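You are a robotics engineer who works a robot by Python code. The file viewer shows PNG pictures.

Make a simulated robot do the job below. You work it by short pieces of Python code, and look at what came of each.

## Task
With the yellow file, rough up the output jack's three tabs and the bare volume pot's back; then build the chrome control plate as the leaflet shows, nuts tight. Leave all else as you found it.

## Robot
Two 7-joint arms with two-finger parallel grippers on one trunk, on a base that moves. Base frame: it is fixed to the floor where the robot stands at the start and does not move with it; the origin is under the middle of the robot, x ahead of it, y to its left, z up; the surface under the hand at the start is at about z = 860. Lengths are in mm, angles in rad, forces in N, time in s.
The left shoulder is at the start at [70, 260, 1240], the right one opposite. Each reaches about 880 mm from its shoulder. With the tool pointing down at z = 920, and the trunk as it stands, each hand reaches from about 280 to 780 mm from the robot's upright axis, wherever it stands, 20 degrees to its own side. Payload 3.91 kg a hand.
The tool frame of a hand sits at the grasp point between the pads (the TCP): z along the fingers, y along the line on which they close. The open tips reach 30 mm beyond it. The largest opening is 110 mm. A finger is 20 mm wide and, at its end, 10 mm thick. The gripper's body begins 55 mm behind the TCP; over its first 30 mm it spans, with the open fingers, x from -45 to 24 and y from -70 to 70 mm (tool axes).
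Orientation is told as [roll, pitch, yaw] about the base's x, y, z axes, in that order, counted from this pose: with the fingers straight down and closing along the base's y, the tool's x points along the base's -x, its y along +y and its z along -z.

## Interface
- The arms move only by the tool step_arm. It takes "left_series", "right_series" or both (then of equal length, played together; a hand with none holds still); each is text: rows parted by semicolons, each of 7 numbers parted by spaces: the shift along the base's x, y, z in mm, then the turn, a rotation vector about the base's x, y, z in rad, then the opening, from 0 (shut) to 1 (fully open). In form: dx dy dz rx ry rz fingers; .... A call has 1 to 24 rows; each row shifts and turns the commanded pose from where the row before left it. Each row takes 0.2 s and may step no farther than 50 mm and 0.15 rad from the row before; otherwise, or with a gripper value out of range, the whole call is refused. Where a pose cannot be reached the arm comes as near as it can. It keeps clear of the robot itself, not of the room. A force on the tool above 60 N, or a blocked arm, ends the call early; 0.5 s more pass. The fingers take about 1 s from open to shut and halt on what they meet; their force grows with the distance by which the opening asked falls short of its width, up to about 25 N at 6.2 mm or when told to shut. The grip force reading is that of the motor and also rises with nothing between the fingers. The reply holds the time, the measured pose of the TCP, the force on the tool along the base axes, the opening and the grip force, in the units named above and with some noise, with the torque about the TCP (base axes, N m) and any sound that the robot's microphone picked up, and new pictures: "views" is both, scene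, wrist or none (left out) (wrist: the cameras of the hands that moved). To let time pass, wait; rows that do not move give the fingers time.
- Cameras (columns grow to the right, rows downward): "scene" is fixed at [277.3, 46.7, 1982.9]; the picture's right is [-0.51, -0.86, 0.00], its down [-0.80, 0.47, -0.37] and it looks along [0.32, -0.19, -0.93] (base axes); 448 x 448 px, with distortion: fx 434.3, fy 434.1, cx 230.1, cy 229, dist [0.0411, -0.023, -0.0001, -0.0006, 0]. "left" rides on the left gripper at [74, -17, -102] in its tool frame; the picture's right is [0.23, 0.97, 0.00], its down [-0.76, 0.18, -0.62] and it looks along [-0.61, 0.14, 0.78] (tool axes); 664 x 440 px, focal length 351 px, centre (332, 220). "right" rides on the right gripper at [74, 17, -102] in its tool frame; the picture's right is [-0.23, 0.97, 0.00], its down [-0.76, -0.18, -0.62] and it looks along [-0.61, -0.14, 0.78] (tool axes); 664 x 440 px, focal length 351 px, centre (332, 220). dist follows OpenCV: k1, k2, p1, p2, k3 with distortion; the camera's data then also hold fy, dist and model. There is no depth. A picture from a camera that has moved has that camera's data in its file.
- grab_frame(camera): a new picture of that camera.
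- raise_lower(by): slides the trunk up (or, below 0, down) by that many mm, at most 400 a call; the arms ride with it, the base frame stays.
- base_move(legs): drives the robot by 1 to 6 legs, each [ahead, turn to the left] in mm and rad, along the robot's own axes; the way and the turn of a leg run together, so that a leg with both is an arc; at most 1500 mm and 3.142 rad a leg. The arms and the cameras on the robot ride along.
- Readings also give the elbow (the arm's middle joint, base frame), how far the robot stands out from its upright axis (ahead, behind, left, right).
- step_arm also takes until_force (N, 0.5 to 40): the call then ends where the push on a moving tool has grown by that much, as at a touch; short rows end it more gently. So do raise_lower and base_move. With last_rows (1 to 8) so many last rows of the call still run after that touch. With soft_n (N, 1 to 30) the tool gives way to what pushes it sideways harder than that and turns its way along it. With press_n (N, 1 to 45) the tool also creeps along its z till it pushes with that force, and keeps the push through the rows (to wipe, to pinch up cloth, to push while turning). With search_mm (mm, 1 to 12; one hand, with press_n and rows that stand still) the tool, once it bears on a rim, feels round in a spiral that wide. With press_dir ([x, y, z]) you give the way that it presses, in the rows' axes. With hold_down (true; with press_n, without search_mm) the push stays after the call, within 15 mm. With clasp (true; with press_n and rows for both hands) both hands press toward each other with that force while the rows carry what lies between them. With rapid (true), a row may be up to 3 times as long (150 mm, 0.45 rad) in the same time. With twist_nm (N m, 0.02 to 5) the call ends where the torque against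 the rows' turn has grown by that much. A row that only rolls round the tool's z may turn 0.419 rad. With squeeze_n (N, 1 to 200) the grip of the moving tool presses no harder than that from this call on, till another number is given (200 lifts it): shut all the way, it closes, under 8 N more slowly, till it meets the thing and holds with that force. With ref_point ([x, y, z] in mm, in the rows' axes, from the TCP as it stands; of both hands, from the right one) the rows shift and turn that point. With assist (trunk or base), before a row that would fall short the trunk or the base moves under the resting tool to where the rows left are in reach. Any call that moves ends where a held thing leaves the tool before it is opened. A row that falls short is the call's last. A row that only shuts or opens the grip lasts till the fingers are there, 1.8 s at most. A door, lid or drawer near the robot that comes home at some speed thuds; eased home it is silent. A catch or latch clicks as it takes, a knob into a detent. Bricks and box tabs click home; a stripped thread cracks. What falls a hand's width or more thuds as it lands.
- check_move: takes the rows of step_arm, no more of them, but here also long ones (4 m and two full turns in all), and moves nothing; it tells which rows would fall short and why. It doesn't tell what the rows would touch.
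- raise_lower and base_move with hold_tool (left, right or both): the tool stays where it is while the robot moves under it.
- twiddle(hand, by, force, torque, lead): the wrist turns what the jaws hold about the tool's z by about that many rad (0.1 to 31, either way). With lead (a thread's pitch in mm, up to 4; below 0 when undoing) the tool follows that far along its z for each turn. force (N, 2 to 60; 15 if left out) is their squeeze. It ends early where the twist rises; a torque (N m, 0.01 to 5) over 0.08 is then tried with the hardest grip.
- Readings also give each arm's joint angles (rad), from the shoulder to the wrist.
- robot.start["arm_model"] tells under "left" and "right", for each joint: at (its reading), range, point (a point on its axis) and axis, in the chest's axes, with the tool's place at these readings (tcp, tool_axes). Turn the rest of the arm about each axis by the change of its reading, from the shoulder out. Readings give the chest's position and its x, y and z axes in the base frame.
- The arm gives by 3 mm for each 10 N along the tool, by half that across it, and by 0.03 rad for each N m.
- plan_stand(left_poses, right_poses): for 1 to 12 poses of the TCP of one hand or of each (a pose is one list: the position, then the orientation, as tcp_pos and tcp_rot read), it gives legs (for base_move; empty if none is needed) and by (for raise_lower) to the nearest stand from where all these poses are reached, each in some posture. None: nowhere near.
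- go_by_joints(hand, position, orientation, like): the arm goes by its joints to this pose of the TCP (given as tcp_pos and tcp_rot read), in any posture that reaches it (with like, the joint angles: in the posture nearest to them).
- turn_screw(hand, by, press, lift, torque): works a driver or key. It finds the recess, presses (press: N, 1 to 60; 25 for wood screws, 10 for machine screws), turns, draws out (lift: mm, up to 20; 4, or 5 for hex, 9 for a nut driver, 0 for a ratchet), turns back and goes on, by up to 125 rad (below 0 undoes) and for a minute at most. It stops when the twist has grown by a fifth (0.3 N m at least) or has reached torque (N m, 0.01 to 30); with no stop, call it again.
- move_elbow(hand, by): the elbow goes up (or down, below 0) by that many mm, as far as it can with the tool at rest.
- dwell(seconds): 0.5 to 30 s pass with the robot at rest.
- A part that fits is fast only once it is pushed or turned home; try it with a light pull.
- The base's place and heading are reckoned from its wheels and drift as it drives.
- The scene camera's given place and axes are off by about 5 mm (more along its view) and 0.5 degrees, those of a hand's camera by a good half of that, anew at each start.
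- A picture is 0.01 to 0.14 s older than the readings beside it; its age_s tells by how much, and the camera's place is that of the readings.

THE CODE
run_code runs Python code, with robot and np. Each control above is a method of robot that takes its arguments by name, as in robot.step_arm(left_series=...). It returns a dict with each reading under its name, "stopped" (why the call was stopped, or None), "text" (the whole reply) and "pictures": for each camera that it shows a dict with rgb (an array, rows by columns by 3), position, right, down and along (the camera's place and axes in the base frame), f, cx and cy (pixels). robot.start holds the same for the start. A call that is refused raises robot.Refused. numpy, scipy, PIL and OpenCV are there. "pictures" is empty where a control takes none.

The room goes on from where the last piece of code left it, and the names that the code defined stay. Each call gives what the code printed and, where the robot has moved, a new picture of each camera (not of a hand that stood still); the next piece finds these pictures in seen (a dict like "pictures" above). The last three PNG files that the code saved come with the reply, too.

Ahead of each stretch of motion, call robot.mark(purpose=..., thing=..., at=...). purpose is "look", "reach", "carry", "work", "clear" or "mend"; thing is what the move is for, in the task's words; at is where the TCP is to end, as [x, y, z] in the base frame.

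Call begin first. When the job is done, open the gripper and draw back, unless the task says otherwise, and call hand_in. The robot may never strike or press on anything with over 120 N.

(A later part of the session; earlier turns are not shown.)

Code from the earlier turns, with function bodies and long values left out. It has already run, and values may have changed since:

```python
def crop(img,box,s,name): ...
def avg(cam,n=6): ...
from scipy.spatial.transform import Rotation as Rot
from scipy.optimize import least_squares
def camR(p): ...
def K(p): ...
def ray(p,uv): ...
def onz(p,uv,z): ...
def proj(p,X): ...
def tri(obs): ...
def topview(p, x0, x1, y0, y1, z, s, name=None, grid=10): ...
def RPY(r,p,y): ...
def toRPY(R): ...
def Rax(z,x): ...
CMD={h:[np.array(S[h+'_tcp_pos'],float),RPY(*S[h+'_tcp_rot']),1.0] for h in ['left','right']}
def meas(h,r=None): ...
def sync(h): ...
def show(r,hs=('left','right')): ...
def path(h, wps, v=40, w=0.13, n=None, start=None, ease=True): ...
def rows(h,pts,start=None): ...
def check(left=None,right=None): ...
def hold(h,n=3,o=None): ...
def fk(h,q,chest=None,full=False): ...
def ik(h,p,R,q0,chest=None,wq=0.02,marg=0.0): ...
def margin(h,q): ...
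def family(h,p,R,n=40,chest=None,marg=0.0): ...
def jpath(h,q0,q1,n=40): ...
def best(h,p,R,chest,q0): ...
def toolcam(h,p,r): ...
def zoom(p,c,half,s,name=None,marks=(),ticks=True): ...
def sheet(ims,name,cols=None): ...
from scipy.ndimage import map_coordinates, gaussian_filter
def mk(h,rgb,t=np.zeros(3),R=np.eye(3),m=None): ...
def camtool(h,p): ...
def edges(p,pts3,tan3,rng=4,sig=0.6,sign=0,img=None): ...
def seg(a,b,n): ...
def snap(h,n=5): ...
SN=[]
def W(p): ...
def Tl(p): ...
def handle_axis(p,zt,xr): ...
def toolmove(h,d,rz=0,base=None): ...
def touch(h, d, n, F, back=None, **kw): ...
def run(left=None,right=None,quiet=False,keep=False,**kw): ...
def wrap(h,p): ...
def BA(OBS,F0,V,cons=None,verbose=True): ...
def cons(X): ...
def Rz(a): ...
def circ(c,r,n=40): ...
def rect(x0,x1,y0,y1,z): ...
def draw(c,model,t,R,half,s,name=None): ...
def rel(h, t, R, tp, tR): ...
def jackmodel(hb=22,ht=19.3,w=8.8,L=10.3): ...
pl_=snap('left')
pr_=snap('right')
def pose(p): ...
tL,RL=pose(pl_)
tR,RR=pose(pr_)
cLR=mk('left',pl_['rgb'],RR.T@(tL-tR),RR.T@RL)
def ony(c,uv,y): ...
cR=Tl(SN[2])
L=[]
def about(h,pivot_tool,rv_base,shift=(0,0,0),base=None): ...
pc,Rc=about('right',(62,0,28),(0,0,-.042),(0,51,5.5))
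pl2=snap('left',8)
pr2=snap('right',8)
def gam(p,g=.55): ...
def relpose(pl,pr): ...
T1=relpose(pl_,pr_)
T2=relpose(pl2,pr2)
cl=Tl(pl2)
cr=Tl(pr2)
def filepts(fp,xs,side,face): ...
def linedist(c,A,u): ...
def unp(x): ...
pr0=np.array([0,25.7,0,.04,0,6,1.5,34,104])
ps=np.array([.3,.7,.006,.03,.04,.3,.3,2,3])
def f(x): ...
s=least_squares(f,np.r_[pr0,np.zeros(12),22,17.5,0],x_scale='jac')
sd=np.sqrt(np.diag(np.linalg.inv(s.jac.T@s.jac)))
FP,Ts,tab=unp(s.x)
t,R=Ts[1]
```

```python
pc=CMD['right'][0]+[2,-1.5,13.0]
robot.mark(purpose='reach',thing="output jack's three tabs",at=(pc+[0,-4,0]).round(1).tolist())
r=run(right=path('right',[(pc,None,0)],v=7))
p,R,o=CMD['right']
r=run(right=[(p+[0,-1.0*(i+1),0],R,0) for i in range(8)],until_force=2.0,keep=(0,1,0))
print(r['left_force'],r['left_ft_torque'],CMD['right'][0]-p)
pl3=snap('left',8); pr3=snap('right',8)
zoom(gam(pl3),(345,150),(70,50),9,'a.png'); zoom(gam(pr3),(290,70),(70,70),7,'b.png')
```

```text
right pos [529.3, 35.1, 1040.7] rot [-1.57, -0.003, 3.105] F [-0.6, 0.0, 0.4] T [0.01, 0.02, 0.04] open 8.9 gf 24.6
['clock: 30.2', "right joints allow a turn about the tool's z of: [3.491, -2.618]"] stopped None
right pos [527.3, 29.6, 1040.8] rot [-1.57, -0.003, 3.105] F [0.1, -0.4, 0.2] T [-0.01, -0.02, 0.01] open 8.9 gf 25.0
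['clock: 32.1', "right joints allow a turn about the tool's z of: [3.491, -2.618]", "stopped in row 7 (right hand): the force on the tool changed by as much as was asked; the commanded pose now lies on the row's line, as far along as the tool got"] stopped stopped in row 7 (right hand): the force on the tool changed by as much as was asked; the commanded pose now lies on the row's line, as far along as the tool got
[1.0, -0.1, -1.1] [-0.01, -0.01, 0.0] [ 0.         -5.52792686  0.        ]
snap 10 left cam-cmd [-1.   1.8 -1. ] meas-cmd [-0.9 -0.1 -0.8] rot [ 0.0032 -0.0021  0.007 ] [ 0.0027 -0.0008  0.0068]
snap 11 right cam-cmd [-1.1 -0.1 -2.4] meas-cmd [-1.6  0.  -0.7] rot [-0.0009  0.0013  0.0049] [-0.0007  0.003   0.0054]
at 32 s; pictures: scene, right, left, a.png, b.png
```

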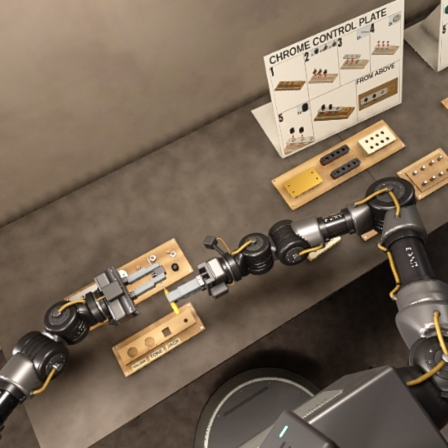

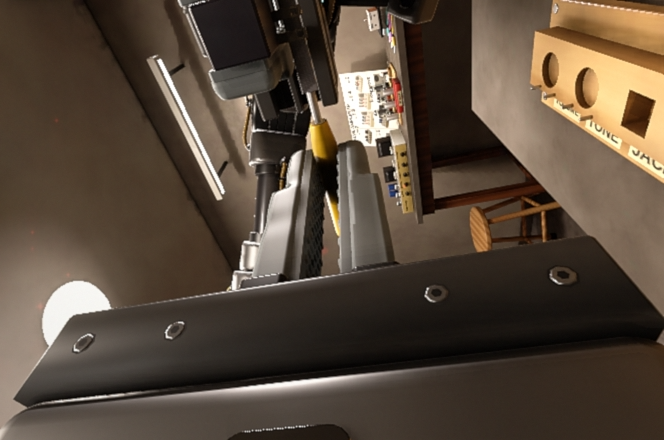

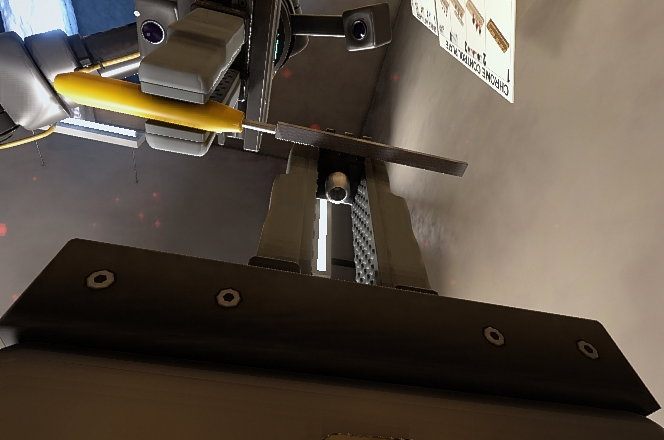

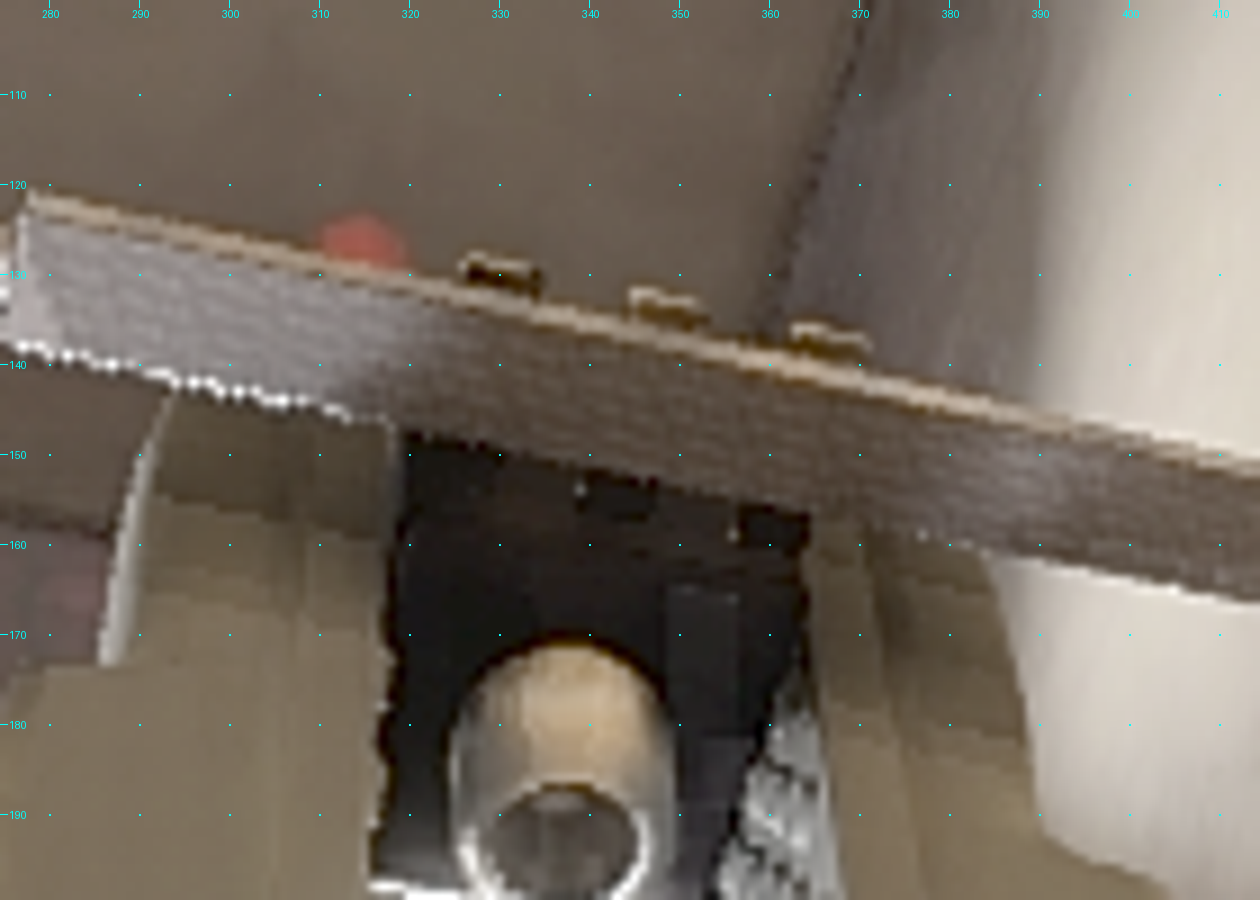

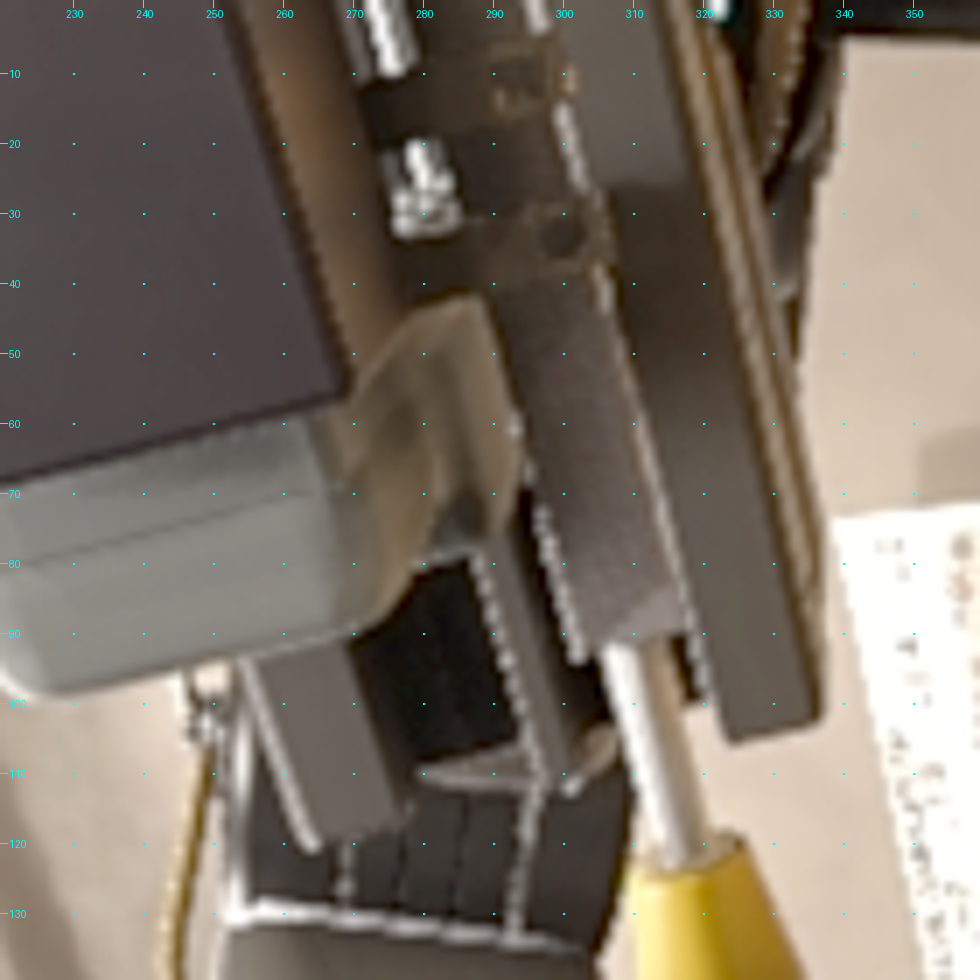

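```python
JF=(CMD['right'][0].copy(),CMD['right'][1].copy())
def strokes(h,base,xs,zs,R=None):
    p=CMD[h][0]; return [(np.array([base[0]+x,p[1],base[2]+z]),CMD[h][1] if R is None else R[i],0) for i,(x,z) in enumerate(zip(xs,zs))]
xs=[0,0,0,6,12]+[1,-10,1,12]*4+[1,-10,0]
zs=np.r_[0.7,1.4,1.4,np.full(21,1.4)]
robot.mark(purpose='work',thing="output jack's three tabs",at=JF[0].round(1).tolist())
r=run(right=strokes('right',JF[0],xs,zs),press_n=3,press_dir=[0,-1,0],keep=(0,1,0))
print(r['left_force'],r['left_ft_torque'],CMD['right'][0]-JF[0])
pl4=snap('left',8); pr4=snap('right',8)
zoom(gam(pl4),(345,150),(70,50),9,'a.png'); zoom(gam(pr4),(290,70),(70,70),7,'b.png')
```

```text
right pos [528.0, 20.7, 1040.9] rot [-1.57, -0.001, 3.105] F [-0.2, 0.8, -0.2] T [0.0, -0.02, 0.11] open 8.9 gf 24.6
['clock: 37.4', "right joints allow a turn about the tool's z of: [3.491, -2.618]"] stopped None
[-1.1, -0.6, -0.1] [-0.01, 0.01, 0.0] [ 0.  -8.9  1.4]
snap 12 left cam-cmd [0.4 1.2 0.5] meas-cmd [-0.6  1.4 -0.5] rot [ 0.0015 -0.0008  0.0065] [ 0.0016 -0.0008  0.0078]
snap 13 right cam-cmd [-0.7 -1.8 -1. ] meas-cmd [-0.9  0.  -2. ] rot [0.0001 0.0025 0.0057] [-0.0008  0.001   0.0054]
at 37 s; pictures: scene, right, left, a.png, b.png
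```

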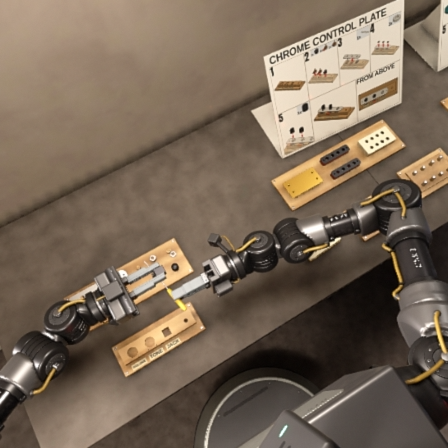

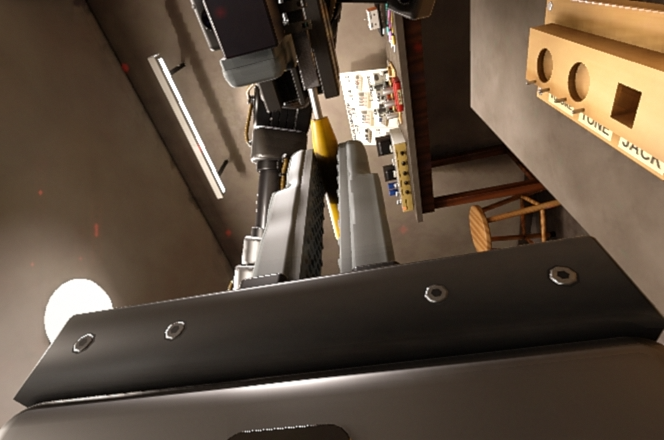

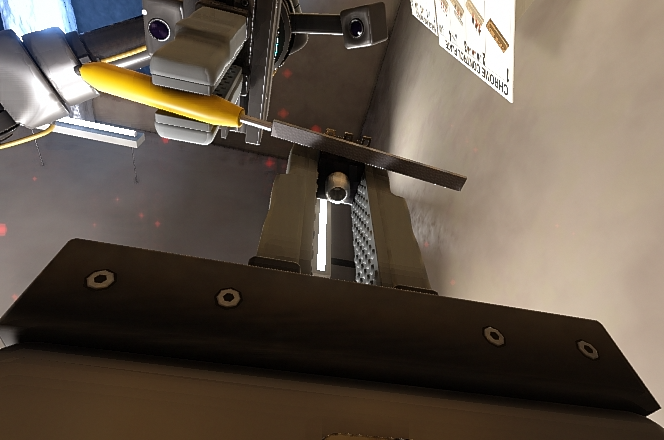

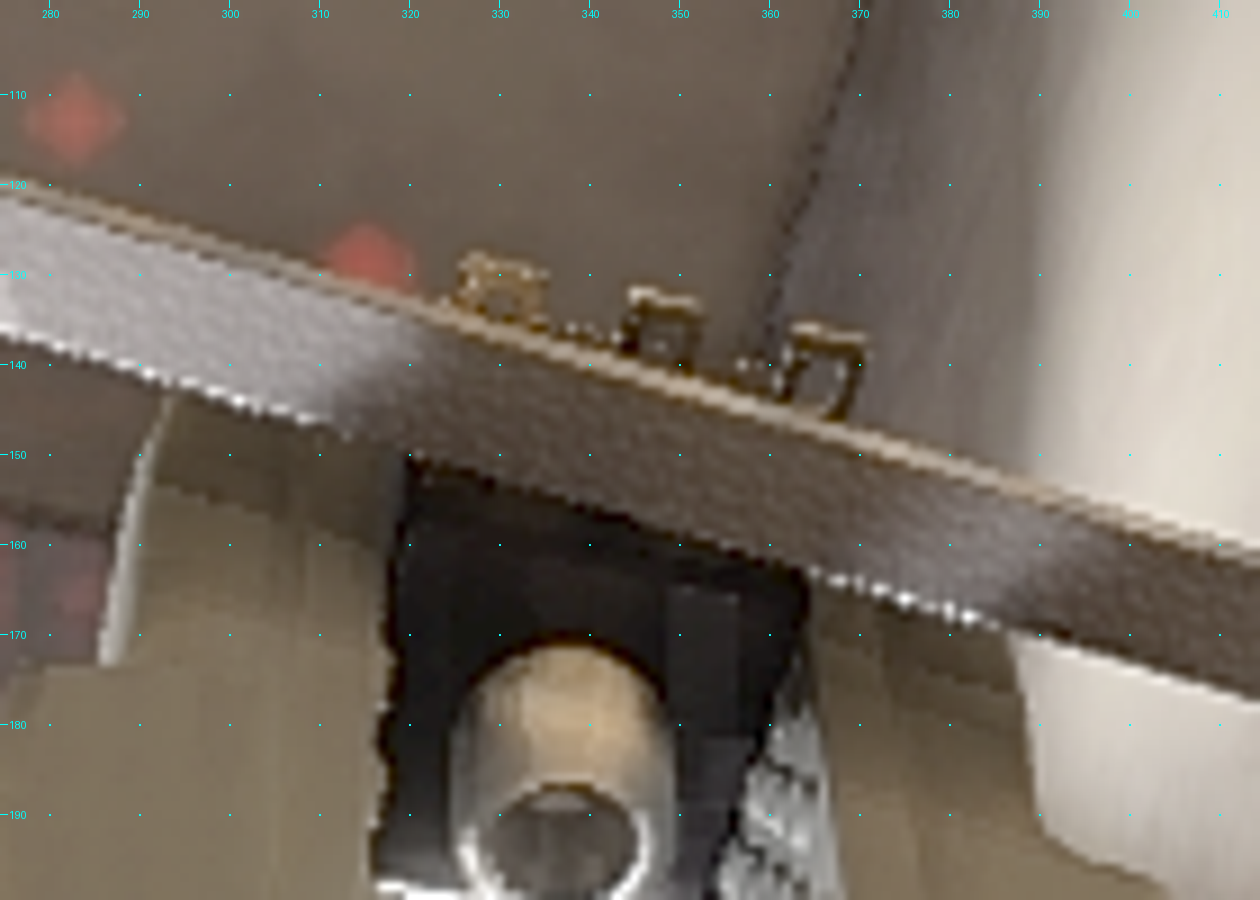

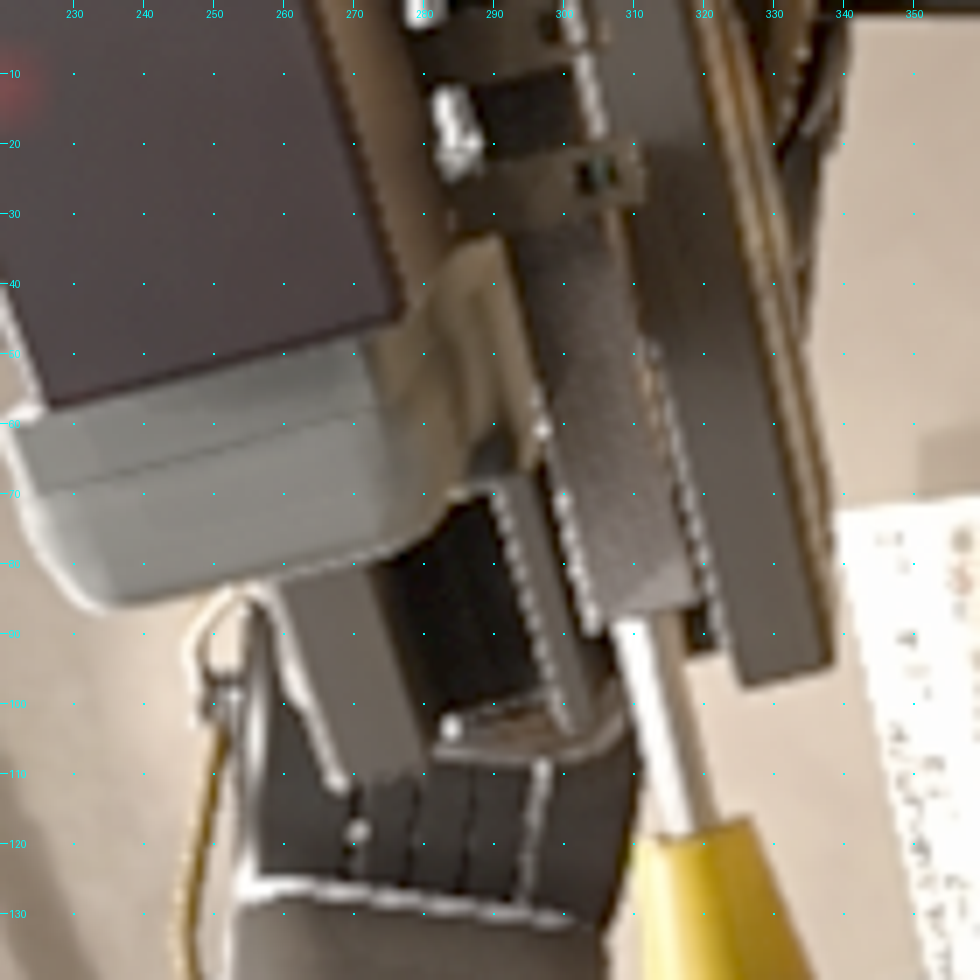

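```python
def blade_edges(fp,t,R,face=1):
    return [filepts(fp,[fp[7],fp[8]],s_,face)@R.T+t for s_ in (1,-1)]
def fitfile(pl,pr,sz0,z00=None,showname=None,xr=(40,100)):
    T=relpose(pl,pr); c=Tl(gam(pl))
    def un(x):
        fp=FP.copy(); fp[3]=x[0]; fp[1]=FP[1]+(x[0]-FP[3])*10; return fp,T[0]+x[1:4],Rot.from_rotvec(x[4:7]).as_matrix()@T[1]
    return T,c,un
zoom(gam(pl4),(260,125),(50,35),11,'a.png'); zoom(gam(pl4),(450,180),(40,30),11,'b.png')
sheet([zoom(gam(q,.45),(345,140),(36,24),12) for q in (pl2,pl4)],'c.png',1)
```

```text
at 37 s; pictures: a.png, b.png, c.png
```

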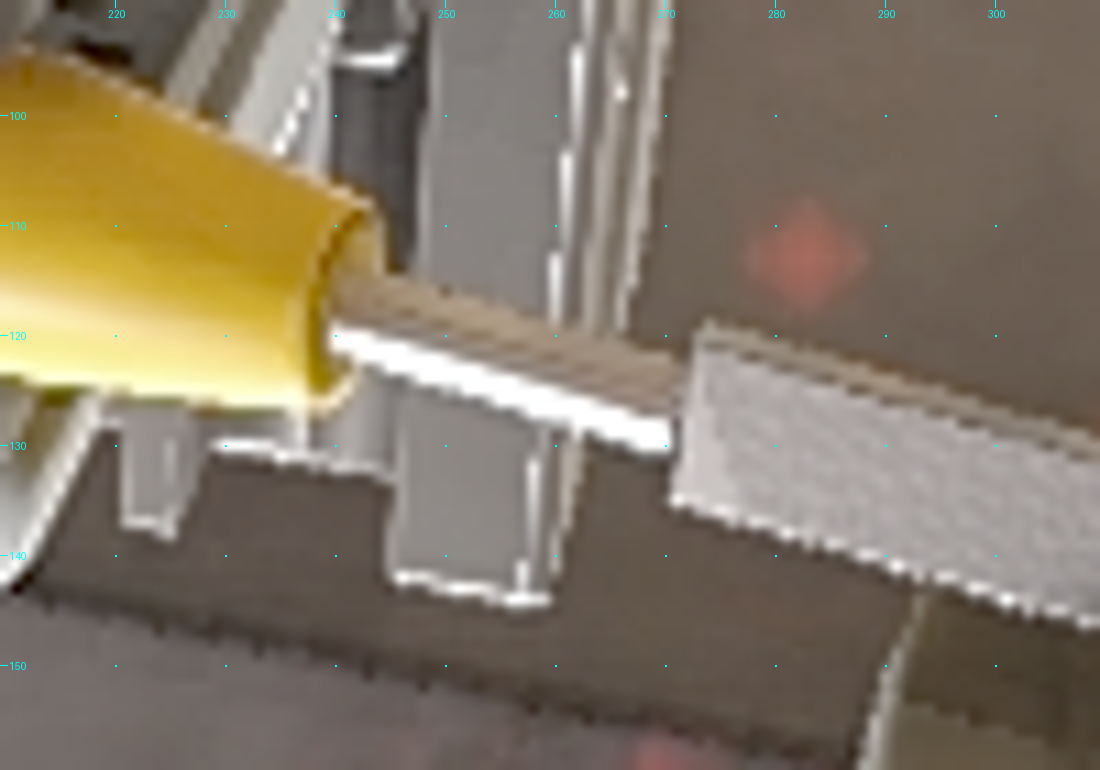

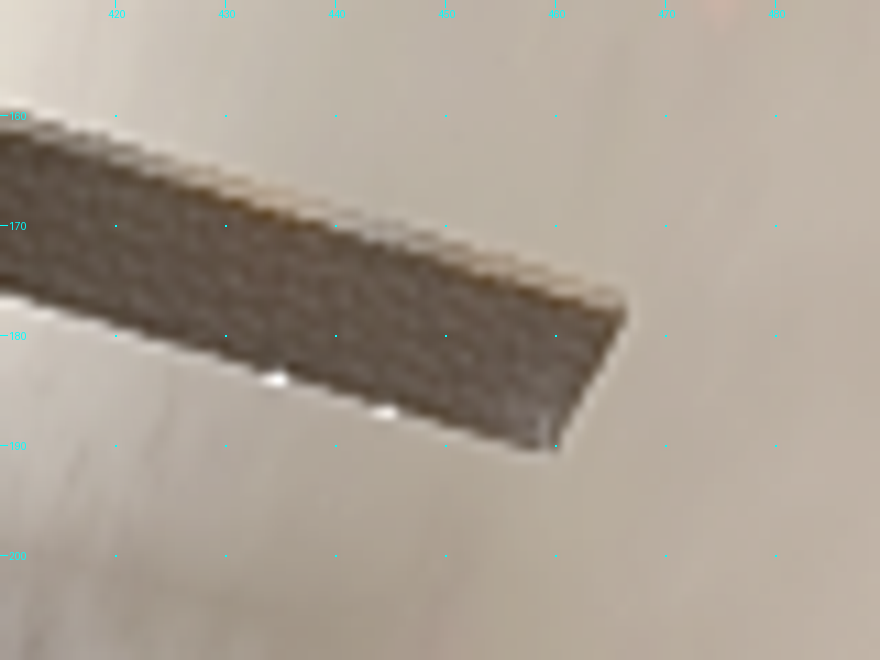

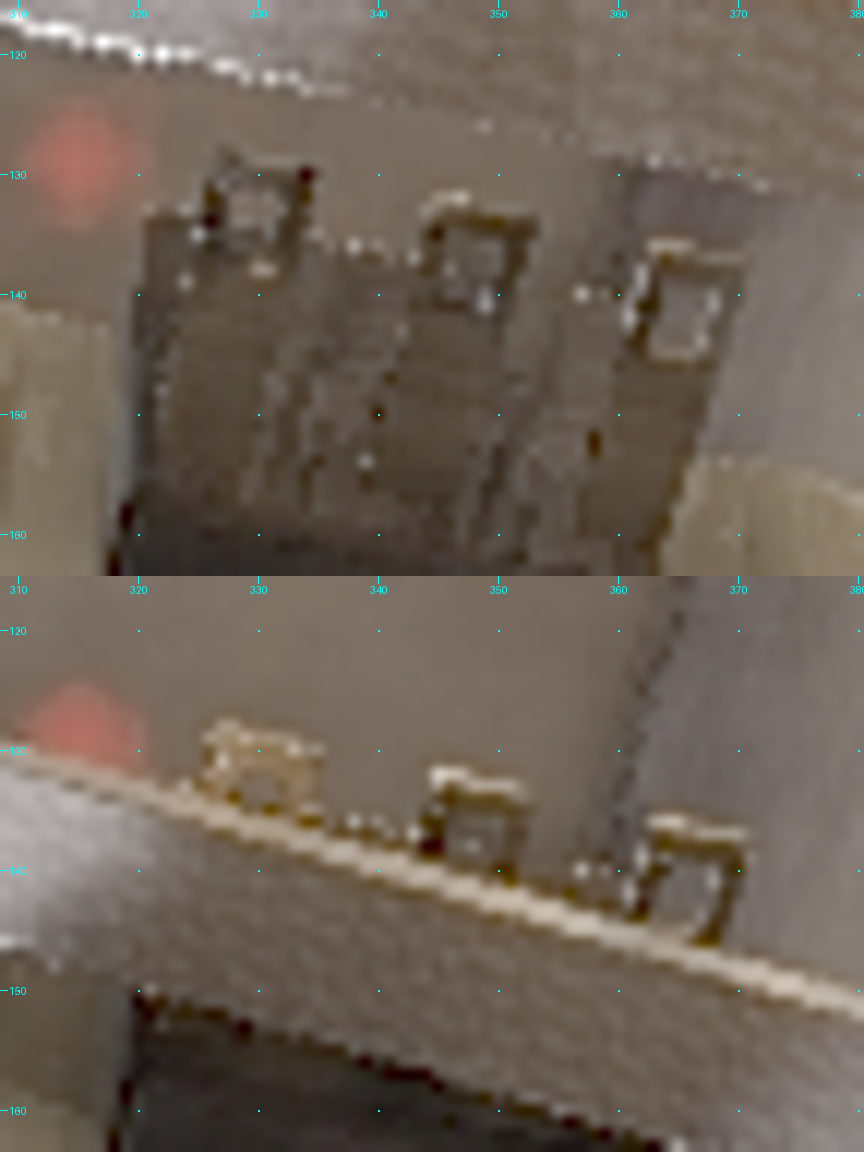

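```python
def fitblade(us,lat=0.004,slat=.003,z0=None):
    # blade pose in the left tool frame: start centre (x,y,z) of the face toward the left camera, lateral slope, z slope
    def pts(x):
        a=x[:3]; d=np.array([x[3],1,x[4]]);d/=np.linalg.norm(d); b=a+71.3*d; w=np.array([2.82,0,0])
        return np.array([a+w,a-w,b+w,b-w]),a,d
    f=lambda x:np.r_[((proj(cl,pts(x)[0])-us)/.5).ravel(),(x[3]-lat)/slat]
    s=least_squares(f,[18,-25,14,0,0],x_scale=[1,1,1,.01,.01]); sd=np.sqrt(np.diag(np.linalg.inv(s.jac.T@s.jac)))
    _,a,d=pts(s.x); print(s.x.round(3),sd.round(3),s.fun.round(1),'at y=0',(a-d*a[1]/d[1]).round(2)); return s.x
fitblade([(279.5,93.3),(276.8,110),(484.5,139),(477,153)])
B=fitblade([(273.3,120.3),(270.5,135.3),(466.5,178),(459.7,190.7)])
t,R=relpose(pl4,pr4); print(t,R.round(3))
```

```text
[ 30.724 -26.115  10.175   0.004   0.005] [0.236 0.108 0.675 0.003 0.01 ] [-0.3 -0.3  0.4  0.3  0.2 -0.3 -0.3  0.3  0. ] at y=0 [30.83  0.   10.32]
[ 18.142 -27.515  17.124   0.004  -0.187] [0.196 0.112 0.444 0.003 0.009] [-0.9  0.5  0.9 -0.5  0.4 -0.3 -0.3  0.3 -0.1] at y=0 [18.25  0.   11.97]
[ 18.45351407 -62.1858568   51.07653401] [[ 0.003  1.     0.002]
 [ 0.999 -0.003  0.044]
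 [ 0.044  0.002 -0.999]]
at 37 s; pictures: none, as the robot has not moved
```

```python
p,R,_=CMD['right']
piv=p+np.array([53.9,34.4,0]); Q=Rz(-.187)
JB=(piv+Q@(p-piv),Q@R); JC=p+np.array([61.9,34.4,0])
robot.mark(purpose='mend',thing='yellow file',at=JB[0].round(1).tolist())
pp=path('right',[(JB[0]+[0,.3,0],JB[1],0)],n=4)
check(right=pp)
r=run(right=pp+[pp[-1]]*2)
def jstroke(xs,ang,dep,zs):
    o=[]
    for x,a_,d,z in zip(xs,ang,dep,zs):
        Q=Rz(-a_); o.append((JC+Q@(JB[0]+[x,0,0]-JC)+[0,-d,z],Q@JB[1],0))
    return o
n=24
xs=([7,15,7,-1]*6)[:22]+[7,7]
robot.mark(purpose='work',thing="output jack's three tabs",at=JB[0].round(1).tolist())
r=run(right=jstroke(xs,np.r_[.01,.02,np.linspace(.025,0,22)],np.r_[.5,np.full(23,1.2)],np.zeros(n)))
print(r['left_force'],r['left_ft_torque'])
pl5=snap('left',8); pr5=snap('right',8)
sheet([zoom(gam(q,.45),(345,140),(36,24),12) for q in (pl4,pl5)],'c.png',1)
zoom(gam(pl5),(400,150),(120,50),6,'a.png')
```

```text
every row is in reach
right pos [521.3, 30.1, 1041.1] rot [-1.567, -0.003, 2.917] F [0.0, 1.4, 0.2] T [0.01, -0.02, 0.03] open 8.9 gf 25.0
['clock: 38.6', "right joints allow a turn about the tool's z of: [3.491, -2.443]"] stopped None
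right pos [528.0, 27.2, 1043.3] rot [-1.567, -0.003, 2.915] F [0.9, 0.3, -1.5] T [0.04, 0.01, 0.01] open 8.9 gf 25.0
['clock: 43.6', "right joints allow a turn about the tool's z of: [3.491, -2.443]"] stopped None
[-0.3, 0.2, 0.3] [0.02, 0.02, 0.02]
snap 14 left cam-cmd [-0.1  2.2  1. ] meas-cmd [-1.2  0.7 -0.3] rot [ 0.0023 -0.001   0.0052] [ 0.0035 -0.0016  0.0078]
snap 15 right cam-cmd [-3.  -3.  -2.1] meas-cmd [-2.4 -2.9  0.4] rot [-0.0044  0.0026 -0.001 ] [-0.003   0.0038  0.0024]
at 44 s; pictures: scene, right, c.png, a.png
```

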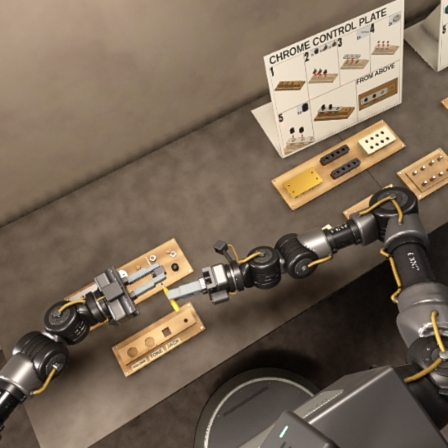

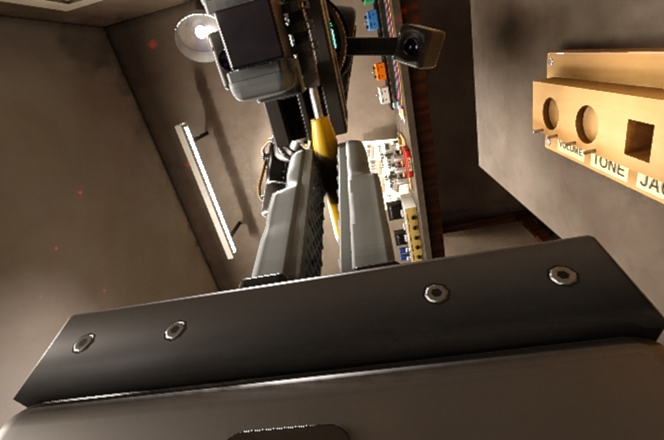

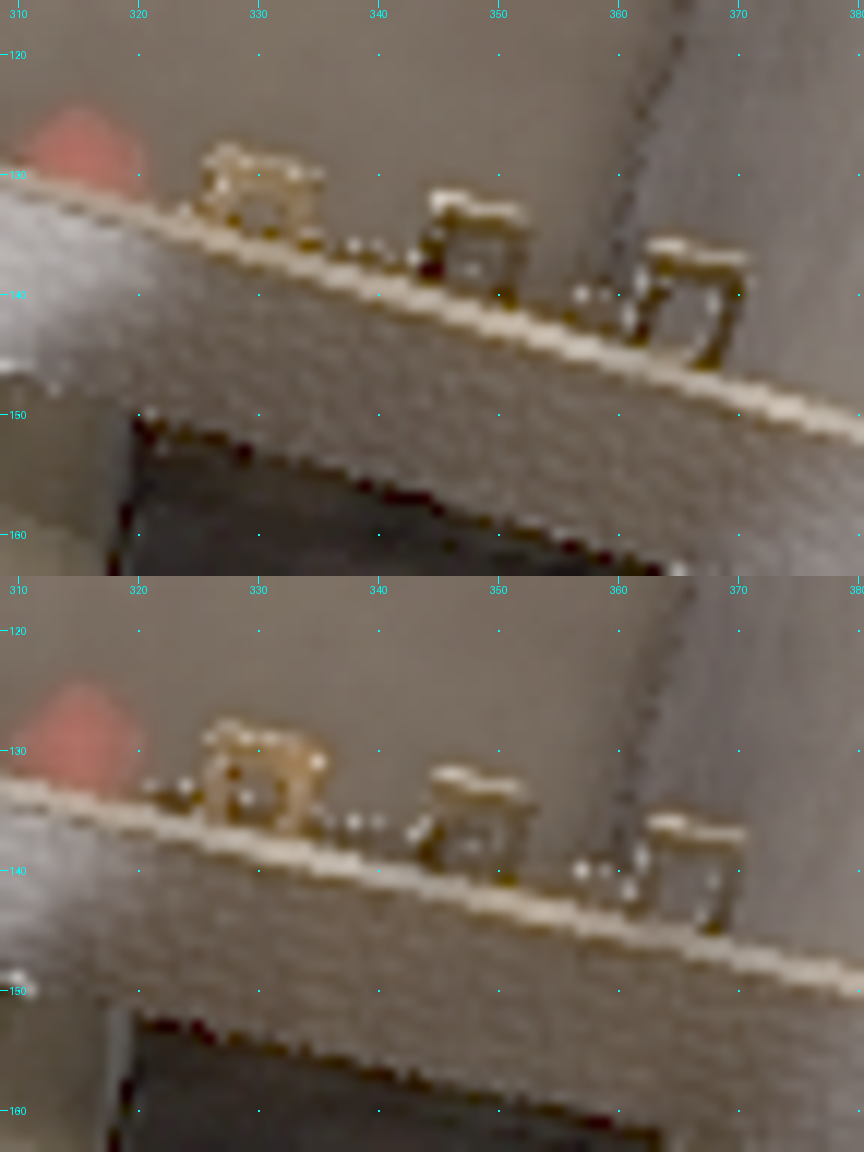

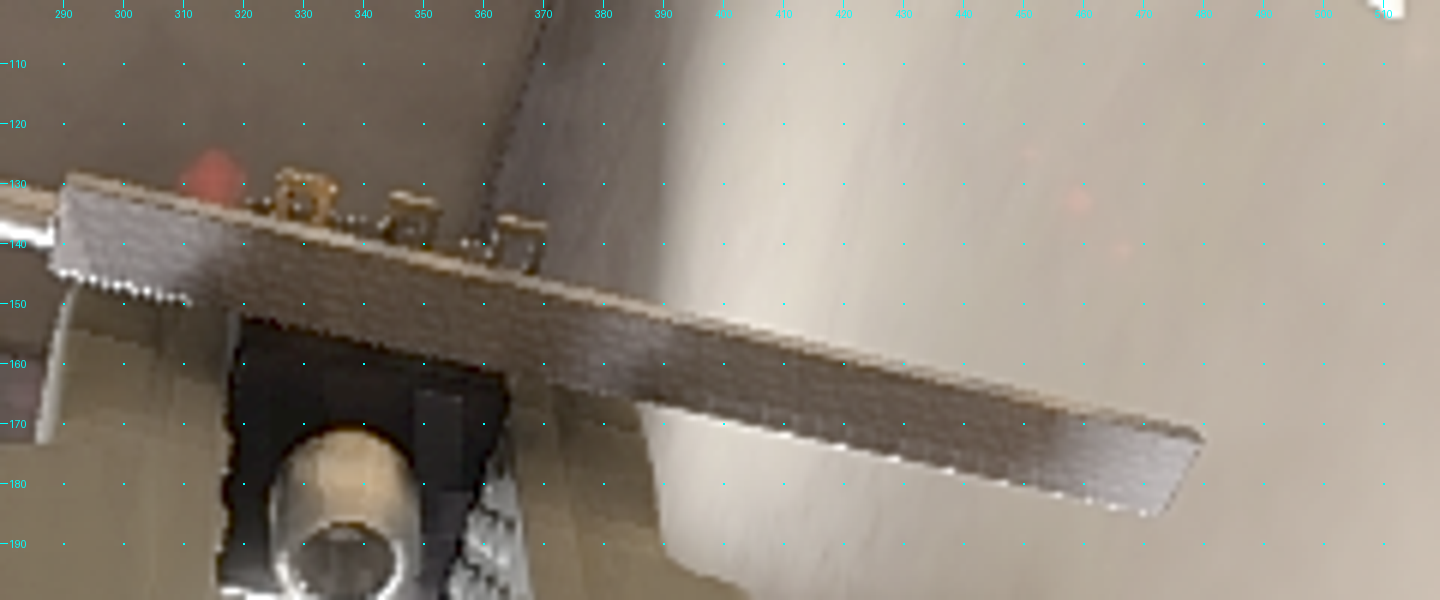

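```python
B=fitblade([(290.5,130),(288,144.5),(480,172.5),(472.5,185.5)])
def tabcol(p):
    out=[]
    for y in (-6.4,0,6.4):
        P_=np.array([[xx,y-.31+dy,16.7] for xx,dy in [(22.1,-1),(22.1,0),(22.1,1),(21.2,1.3),(21.2,-1.3)]])
        uv=proj(cl,P_); out.append([map_coordinates(p['rgb'][...,c].astype(float),[uv[:,1],uv[:,0]],order=1).mean().round(0) for c in range(3)])
    return np.array(out).tolist()
for q in (pl_,pl2,pl3,pl4,pl5): print(tabcol(q), q['rgb'][180:184,334:340].mean((0,1)).round(0))
sheet([zoom(gam(q,.45),(295,40),(30,40),9) for q in (pr3,pr4,pr5)],'a.png')
```

```text
[ 17.709 -20.835  13.484   0.004  -0.033] [0.262 0.12  0.598 0.003 0.008] [-0.1  0.1  0.  -0.1 -0.4  0.5  0.4 -0.5 -0. ] at y=0 [17.79  0.   12.79]
[[38.0, 29.0, 19.0], [40.0, 28.0, 15.0], [47.0, 36.0, 25.0]] [132. 105.  72.]
[[23.0, 16.0, 10.0], [19.0, 12.0, 5.0], [40.0, 33.0, 26.0]] [134. 106.  73.]
[[49.0, 36.0, 26.0], [60.0, 44.0, 28.0], [71.0, 55.0, 39.0]] [129. 102.  71.]
[[71.0, 49.0, 27.0], [26.0, 15.0, 6.0], [37.0, 28.0, 21.0]] [132. 104.  72.]
[[76.0, 48.0, 24.0], [46.0, 33.0, 21.0], [36.0, 27.0, 19.0]] [131. 103.  71.]
at 44 s; pictures: a.png
```

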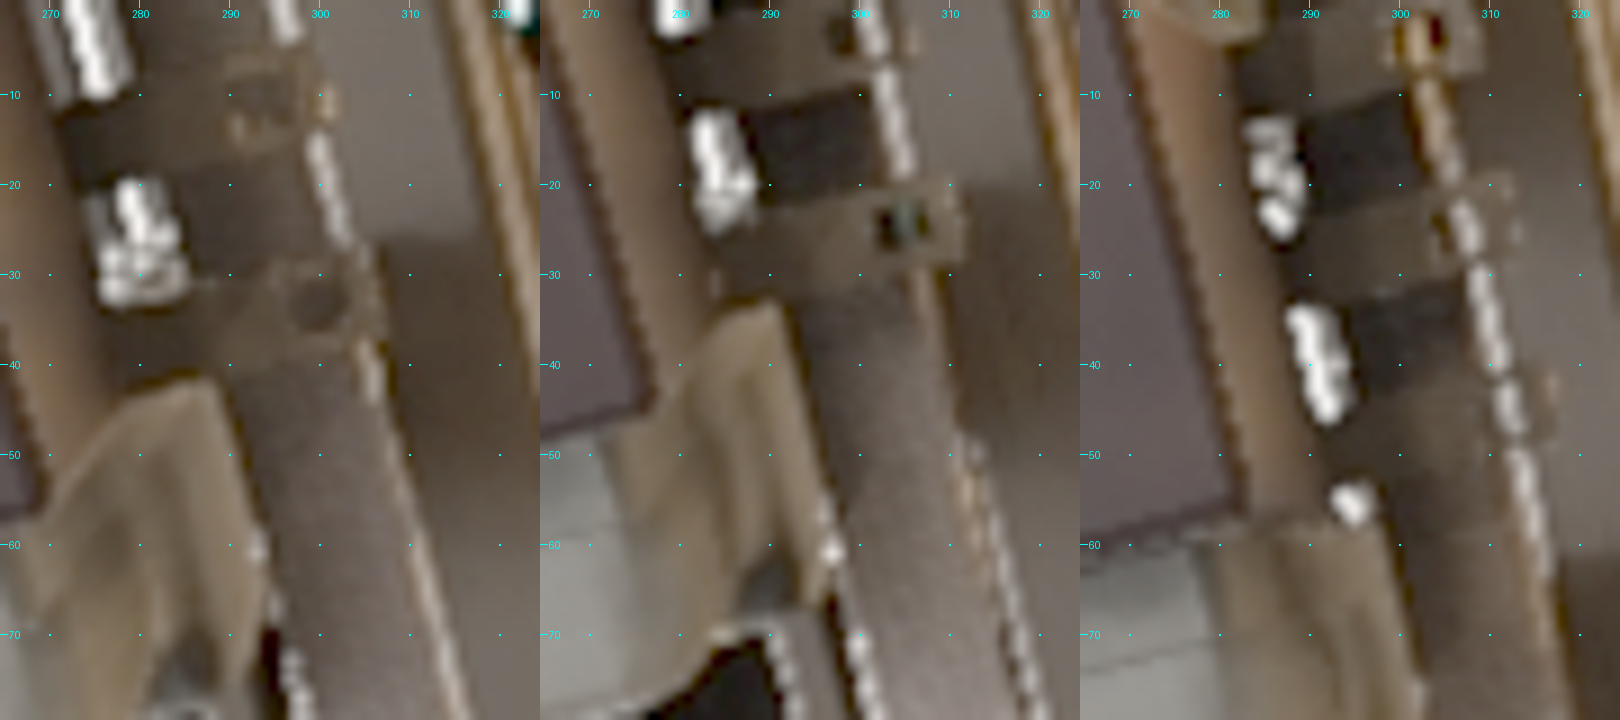

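```python
def jreset(dang):
    global JB,JC
    p,R,_=CMD['right']; return p,R
# pivot: middle tab, from the hand's present place
def jpivot(pl,pr):
    t,R=relpose(pl,pr); d=np.array([18,-.3,15.5])-t
    return CMD['right'][0]+np.array([d[1],-d[2],0])
JC=jpivot(pl5,pr5); print(JC-CMD['right'][0])
JB=(CMD['right'][0].copy(),CMD['right'][1].copy())
xs=[0]+([8,0,-8,0]*6)[:22]+[0]
ang=np.r_[.04,np.full(23,.063)]
robot.mark(purpose='work',thing="output jack's three tabs",at=JB[0].round(1).tolist())
r=run(right=jstroke(xs,ang,np.zeros(24),np.zeros(24)),press_n=1.7,press_dir=[0,-1,0],keep=(0,1,0))
print(r['left_force'],r['left_ft_torque'],CMD['right'][0]-JB[0])
pl6=snap('left',8); pr6=snap('right',8)
sheet([zoom(gam(q,.45),(345,140),(36,24),12) for q in (pl5,pl6)],'c.png',1)
zoom(gam(pl6),(385,155),(115,45),6,'a.png'); print(tabcol(pl6))
```

```text
[61.61149281 28.4314985   0.        ]
right pos [525.4, 25.2, 1041.9] rot [-1.574, -0.001, 2.851] F [-0.5, 0.6, -0.8] T [-0.02, 0.02, 0.03] open 8.9 gf 25.1
['clock: 48.7', "right joints allow a turn about the tool's z of: [3.665, -2.443]"] stopped None
[0.7, 0.1, 0.0] [0.02, -0.03, -0.01] [-1.6677722 -4.9203749  0.       ]
snap 16 left cam-cmd [-0.1  2.2  0.9] meas-cmd [-1.2  0.7 -0.3] rot [ 0.0024 -0.0009  0.0053] [ 0.0026 -0.001   0.0028]
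snap 17 right cam-cmd [-2.6 -0.6 -1.7] meas-cmd [-3.4  0.  -1. ] rot [0.0029 0.002  0.0033] [0.0034 0.     0.0014]
[[81.0, 55.0, 30.0], [40.0, 28.0, 16.0], [33.0, 25.0, 18.0]]
at 49 s; pictures: scene, right, left, c.png, a.png
```

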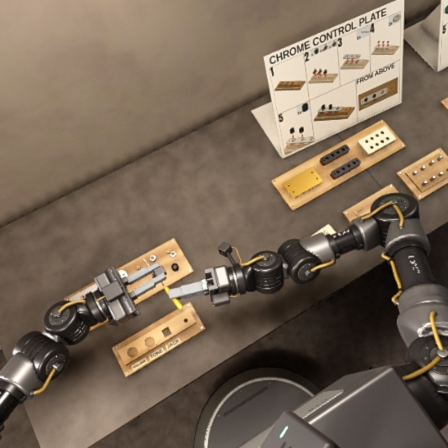

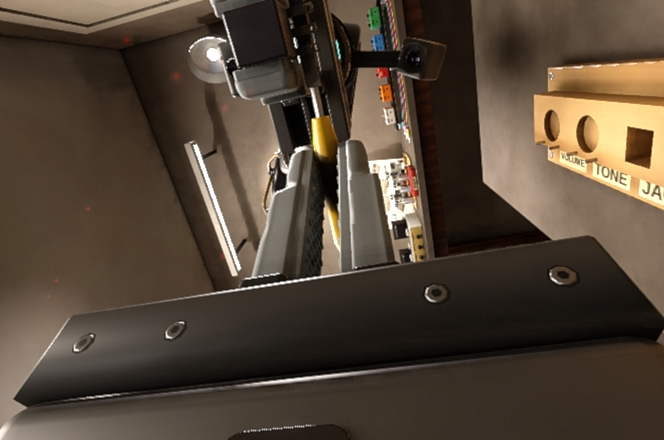

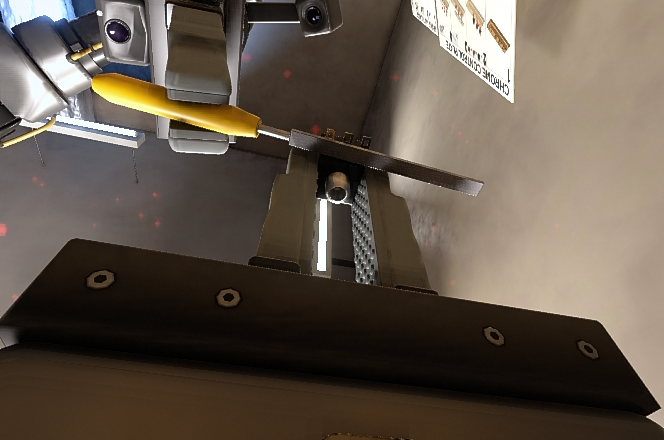

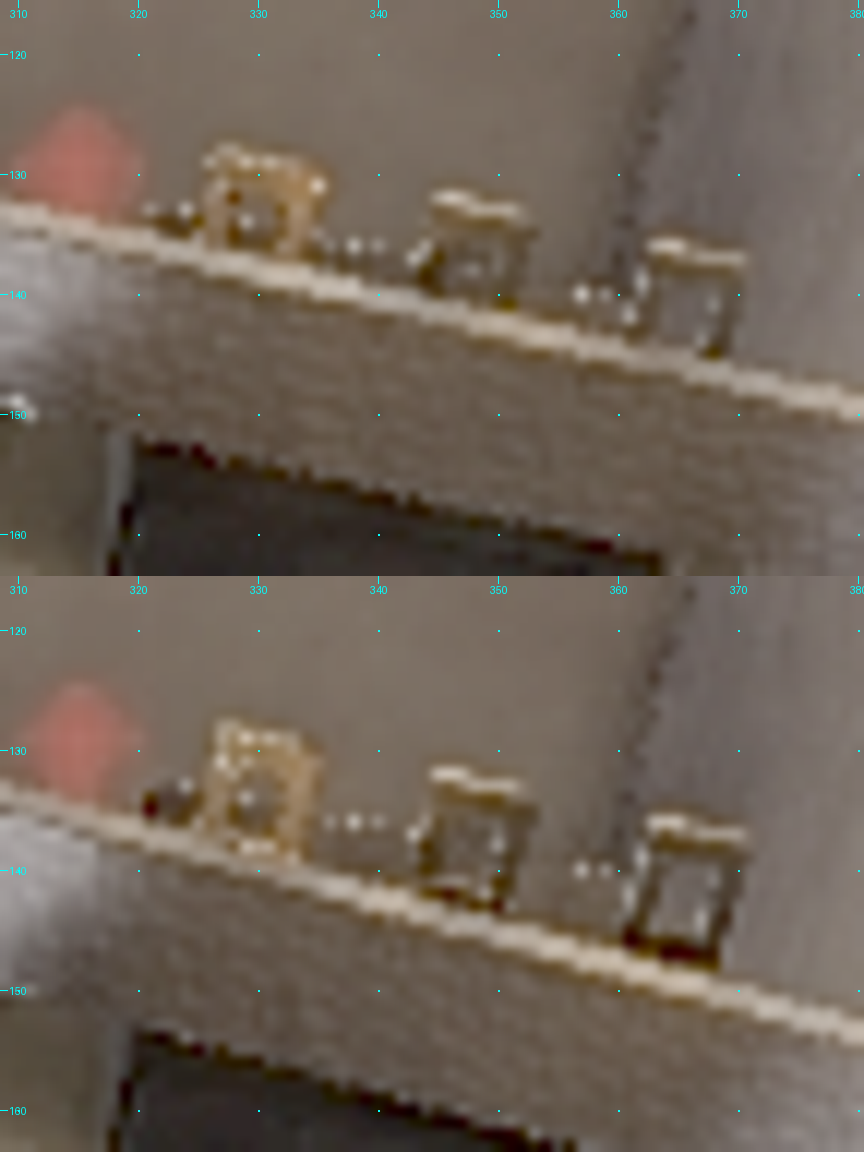

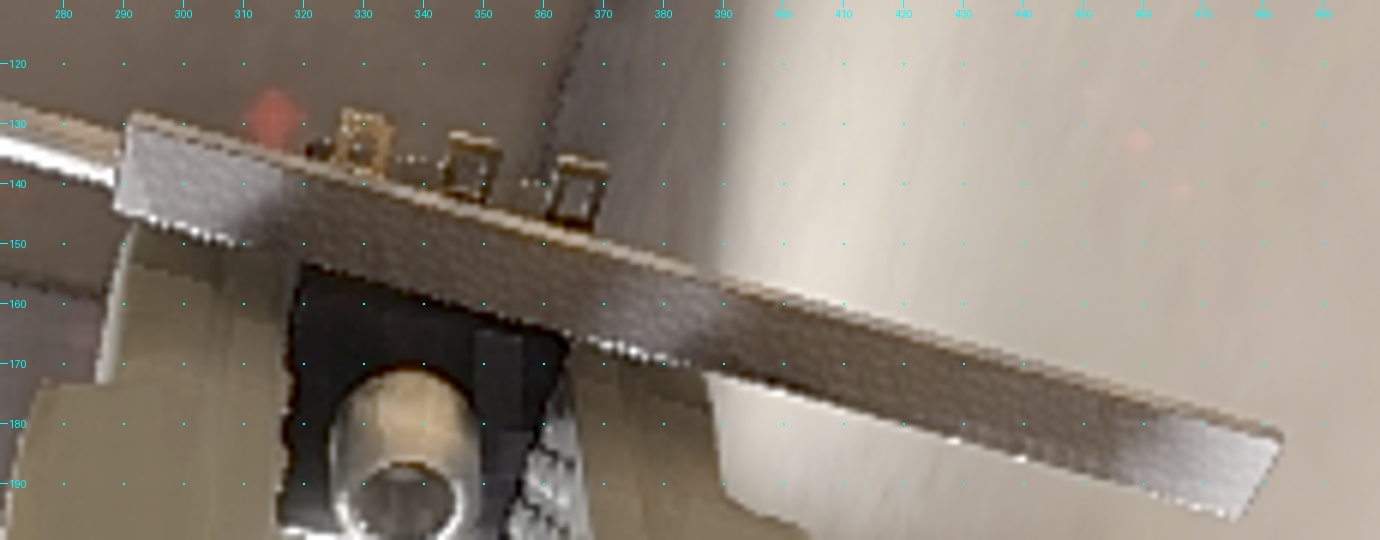

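```python
B=fitblade([(291.5,130),(288.5,144.3),(483,182.3),(475,196)])
t,R=relpose(pl6,pr6); print(t.round(1),R.round(3))
d=np.array([B[3],1,B[4]]);d/=np.linalg.norm(d); print('in right tool',R.T@d,R.T@(B[:3]+[0,0,.75]-t))
pl0,Rl0,_=CMD['left']; pv=np.array([17.6,0,15.9])
def leftrot(a,back):
    c=pl0+Rl0@pv; Q=Rot.from_rotvec([a,0,0]).as_matrix(); R=Q@Rl0
    return (c-R@pv+R[:,2]*back,R,0)
A=[leftrot(0,2.5),leftrot(0.05,5)]+[leftrot(a,5) for a in np.linspace(.17,np.pi/2-.06,11)]+[leftrot(np.pi/2,5)]
JC=CMD['right'][0]+np.array([(-.3-t[1]),-(15.9-t[2]),0]); print(JC-CMD['right'][0])
JB=(CMD['right'][0].copy(),CMD['right'][1].copy())
Bq=jstroke(np.zeros(14),np.r_[0,0,np.linspace(0,-B[4],12)],np.zeros(14),np.zeros(14))
check(left=A,right=Bq)
print(A[-1][0],toRPY(A[-1][1]))
```

```text
[ 16.822 -20.622  15.514   0.004  -0.144] [0.226 0.122 0.509 0.003 0.008] [-0.6  0.1  0.6 -0.1 -0.5  1.1  0.6 -1.1  0. ] at y=0 [16.91  0.   12.54]
[ 18.5 -63.8  46.3] [[ 0.002  1.    -0.   ]
 [ 0.957 -0.002  0.29 ]
 [ 0.29  -0.001 -0.957]]
in right tool [0.90599847 0.00219022 0.42327529] [32.5977792  -1.78663753 41.29036279]
[63.48073156 30.44796886  0.        ]
every row is in reach
[ 590.    36.5 1053.3] [ 0.          0.         -1.57079633]
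at 49 s; pictures: scene
```

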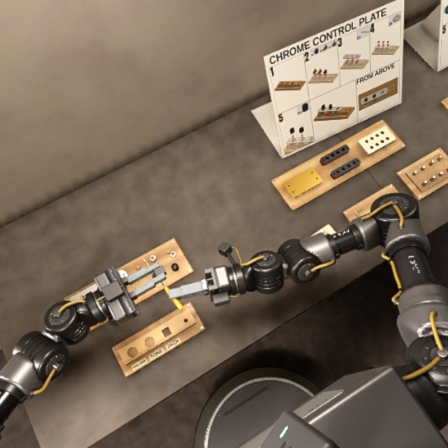

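```python
robot.mark(purpose='mend',thing='output jack under the yellow file',at=A[-1][0].round(1).tolist())
r=run(left=A,right=Bq); print(r['left_joint angles'])
pl7=snap('left',8); pr7=snap('right',8)
zoom(gam(pl7,.8),(385,150),(115,55),6,'a.png'); zoom(gam(pr7,.7),(300,60),(80,60),7,'b.png'); print(tabcol(pl7))
```

```text
left pos [588.6, 37.6, 1054.5] rot [0.012, 0.002, -1.573] F [-0.6, 0.4, 0.0] T [-0.01, 0.0, -0.02] open 16.7 gf 24.6
right pos [524.6, 33.6, 1041.9] rot [-1.572, -0.003, 2.712] F [-0.3, -0.6, -0.5] T [0.04, 0.0, -0.01] open 8.9 gf 25.4
['clock: 52.0', "left joints allow a turn about the tool's z of: [4.887, -1.396]", "right joints allow a turn about the tool's z of: [3.665, -2.269]"] stopped None
[2.079, 0.023, -2.093, 1.688, -1.014, 0.435, 1.656]
snap 18 left cam-cmd [-0.7  0.4  0.8] meas-cmd [-1.4  1.1  1.2] rot [ 0.0038 -0.0124 -0.0009] [ 0.002  -0.012  -0.0022]
snap 19 right cam-cmd [-2.6 -1.2 -1.3] meas-cmd [-0.4 -1.  -1. ] rot [-0.0001  0.0037  0.0065] [0.0024 0.0022 0.0068]
[[103.0, 83.0, 60.0], [87.0, 73.0, 53.0], [109.0, 93.0, 71.0]]
at 52 s; pictures: scene, right, left, a.png, b.png
```

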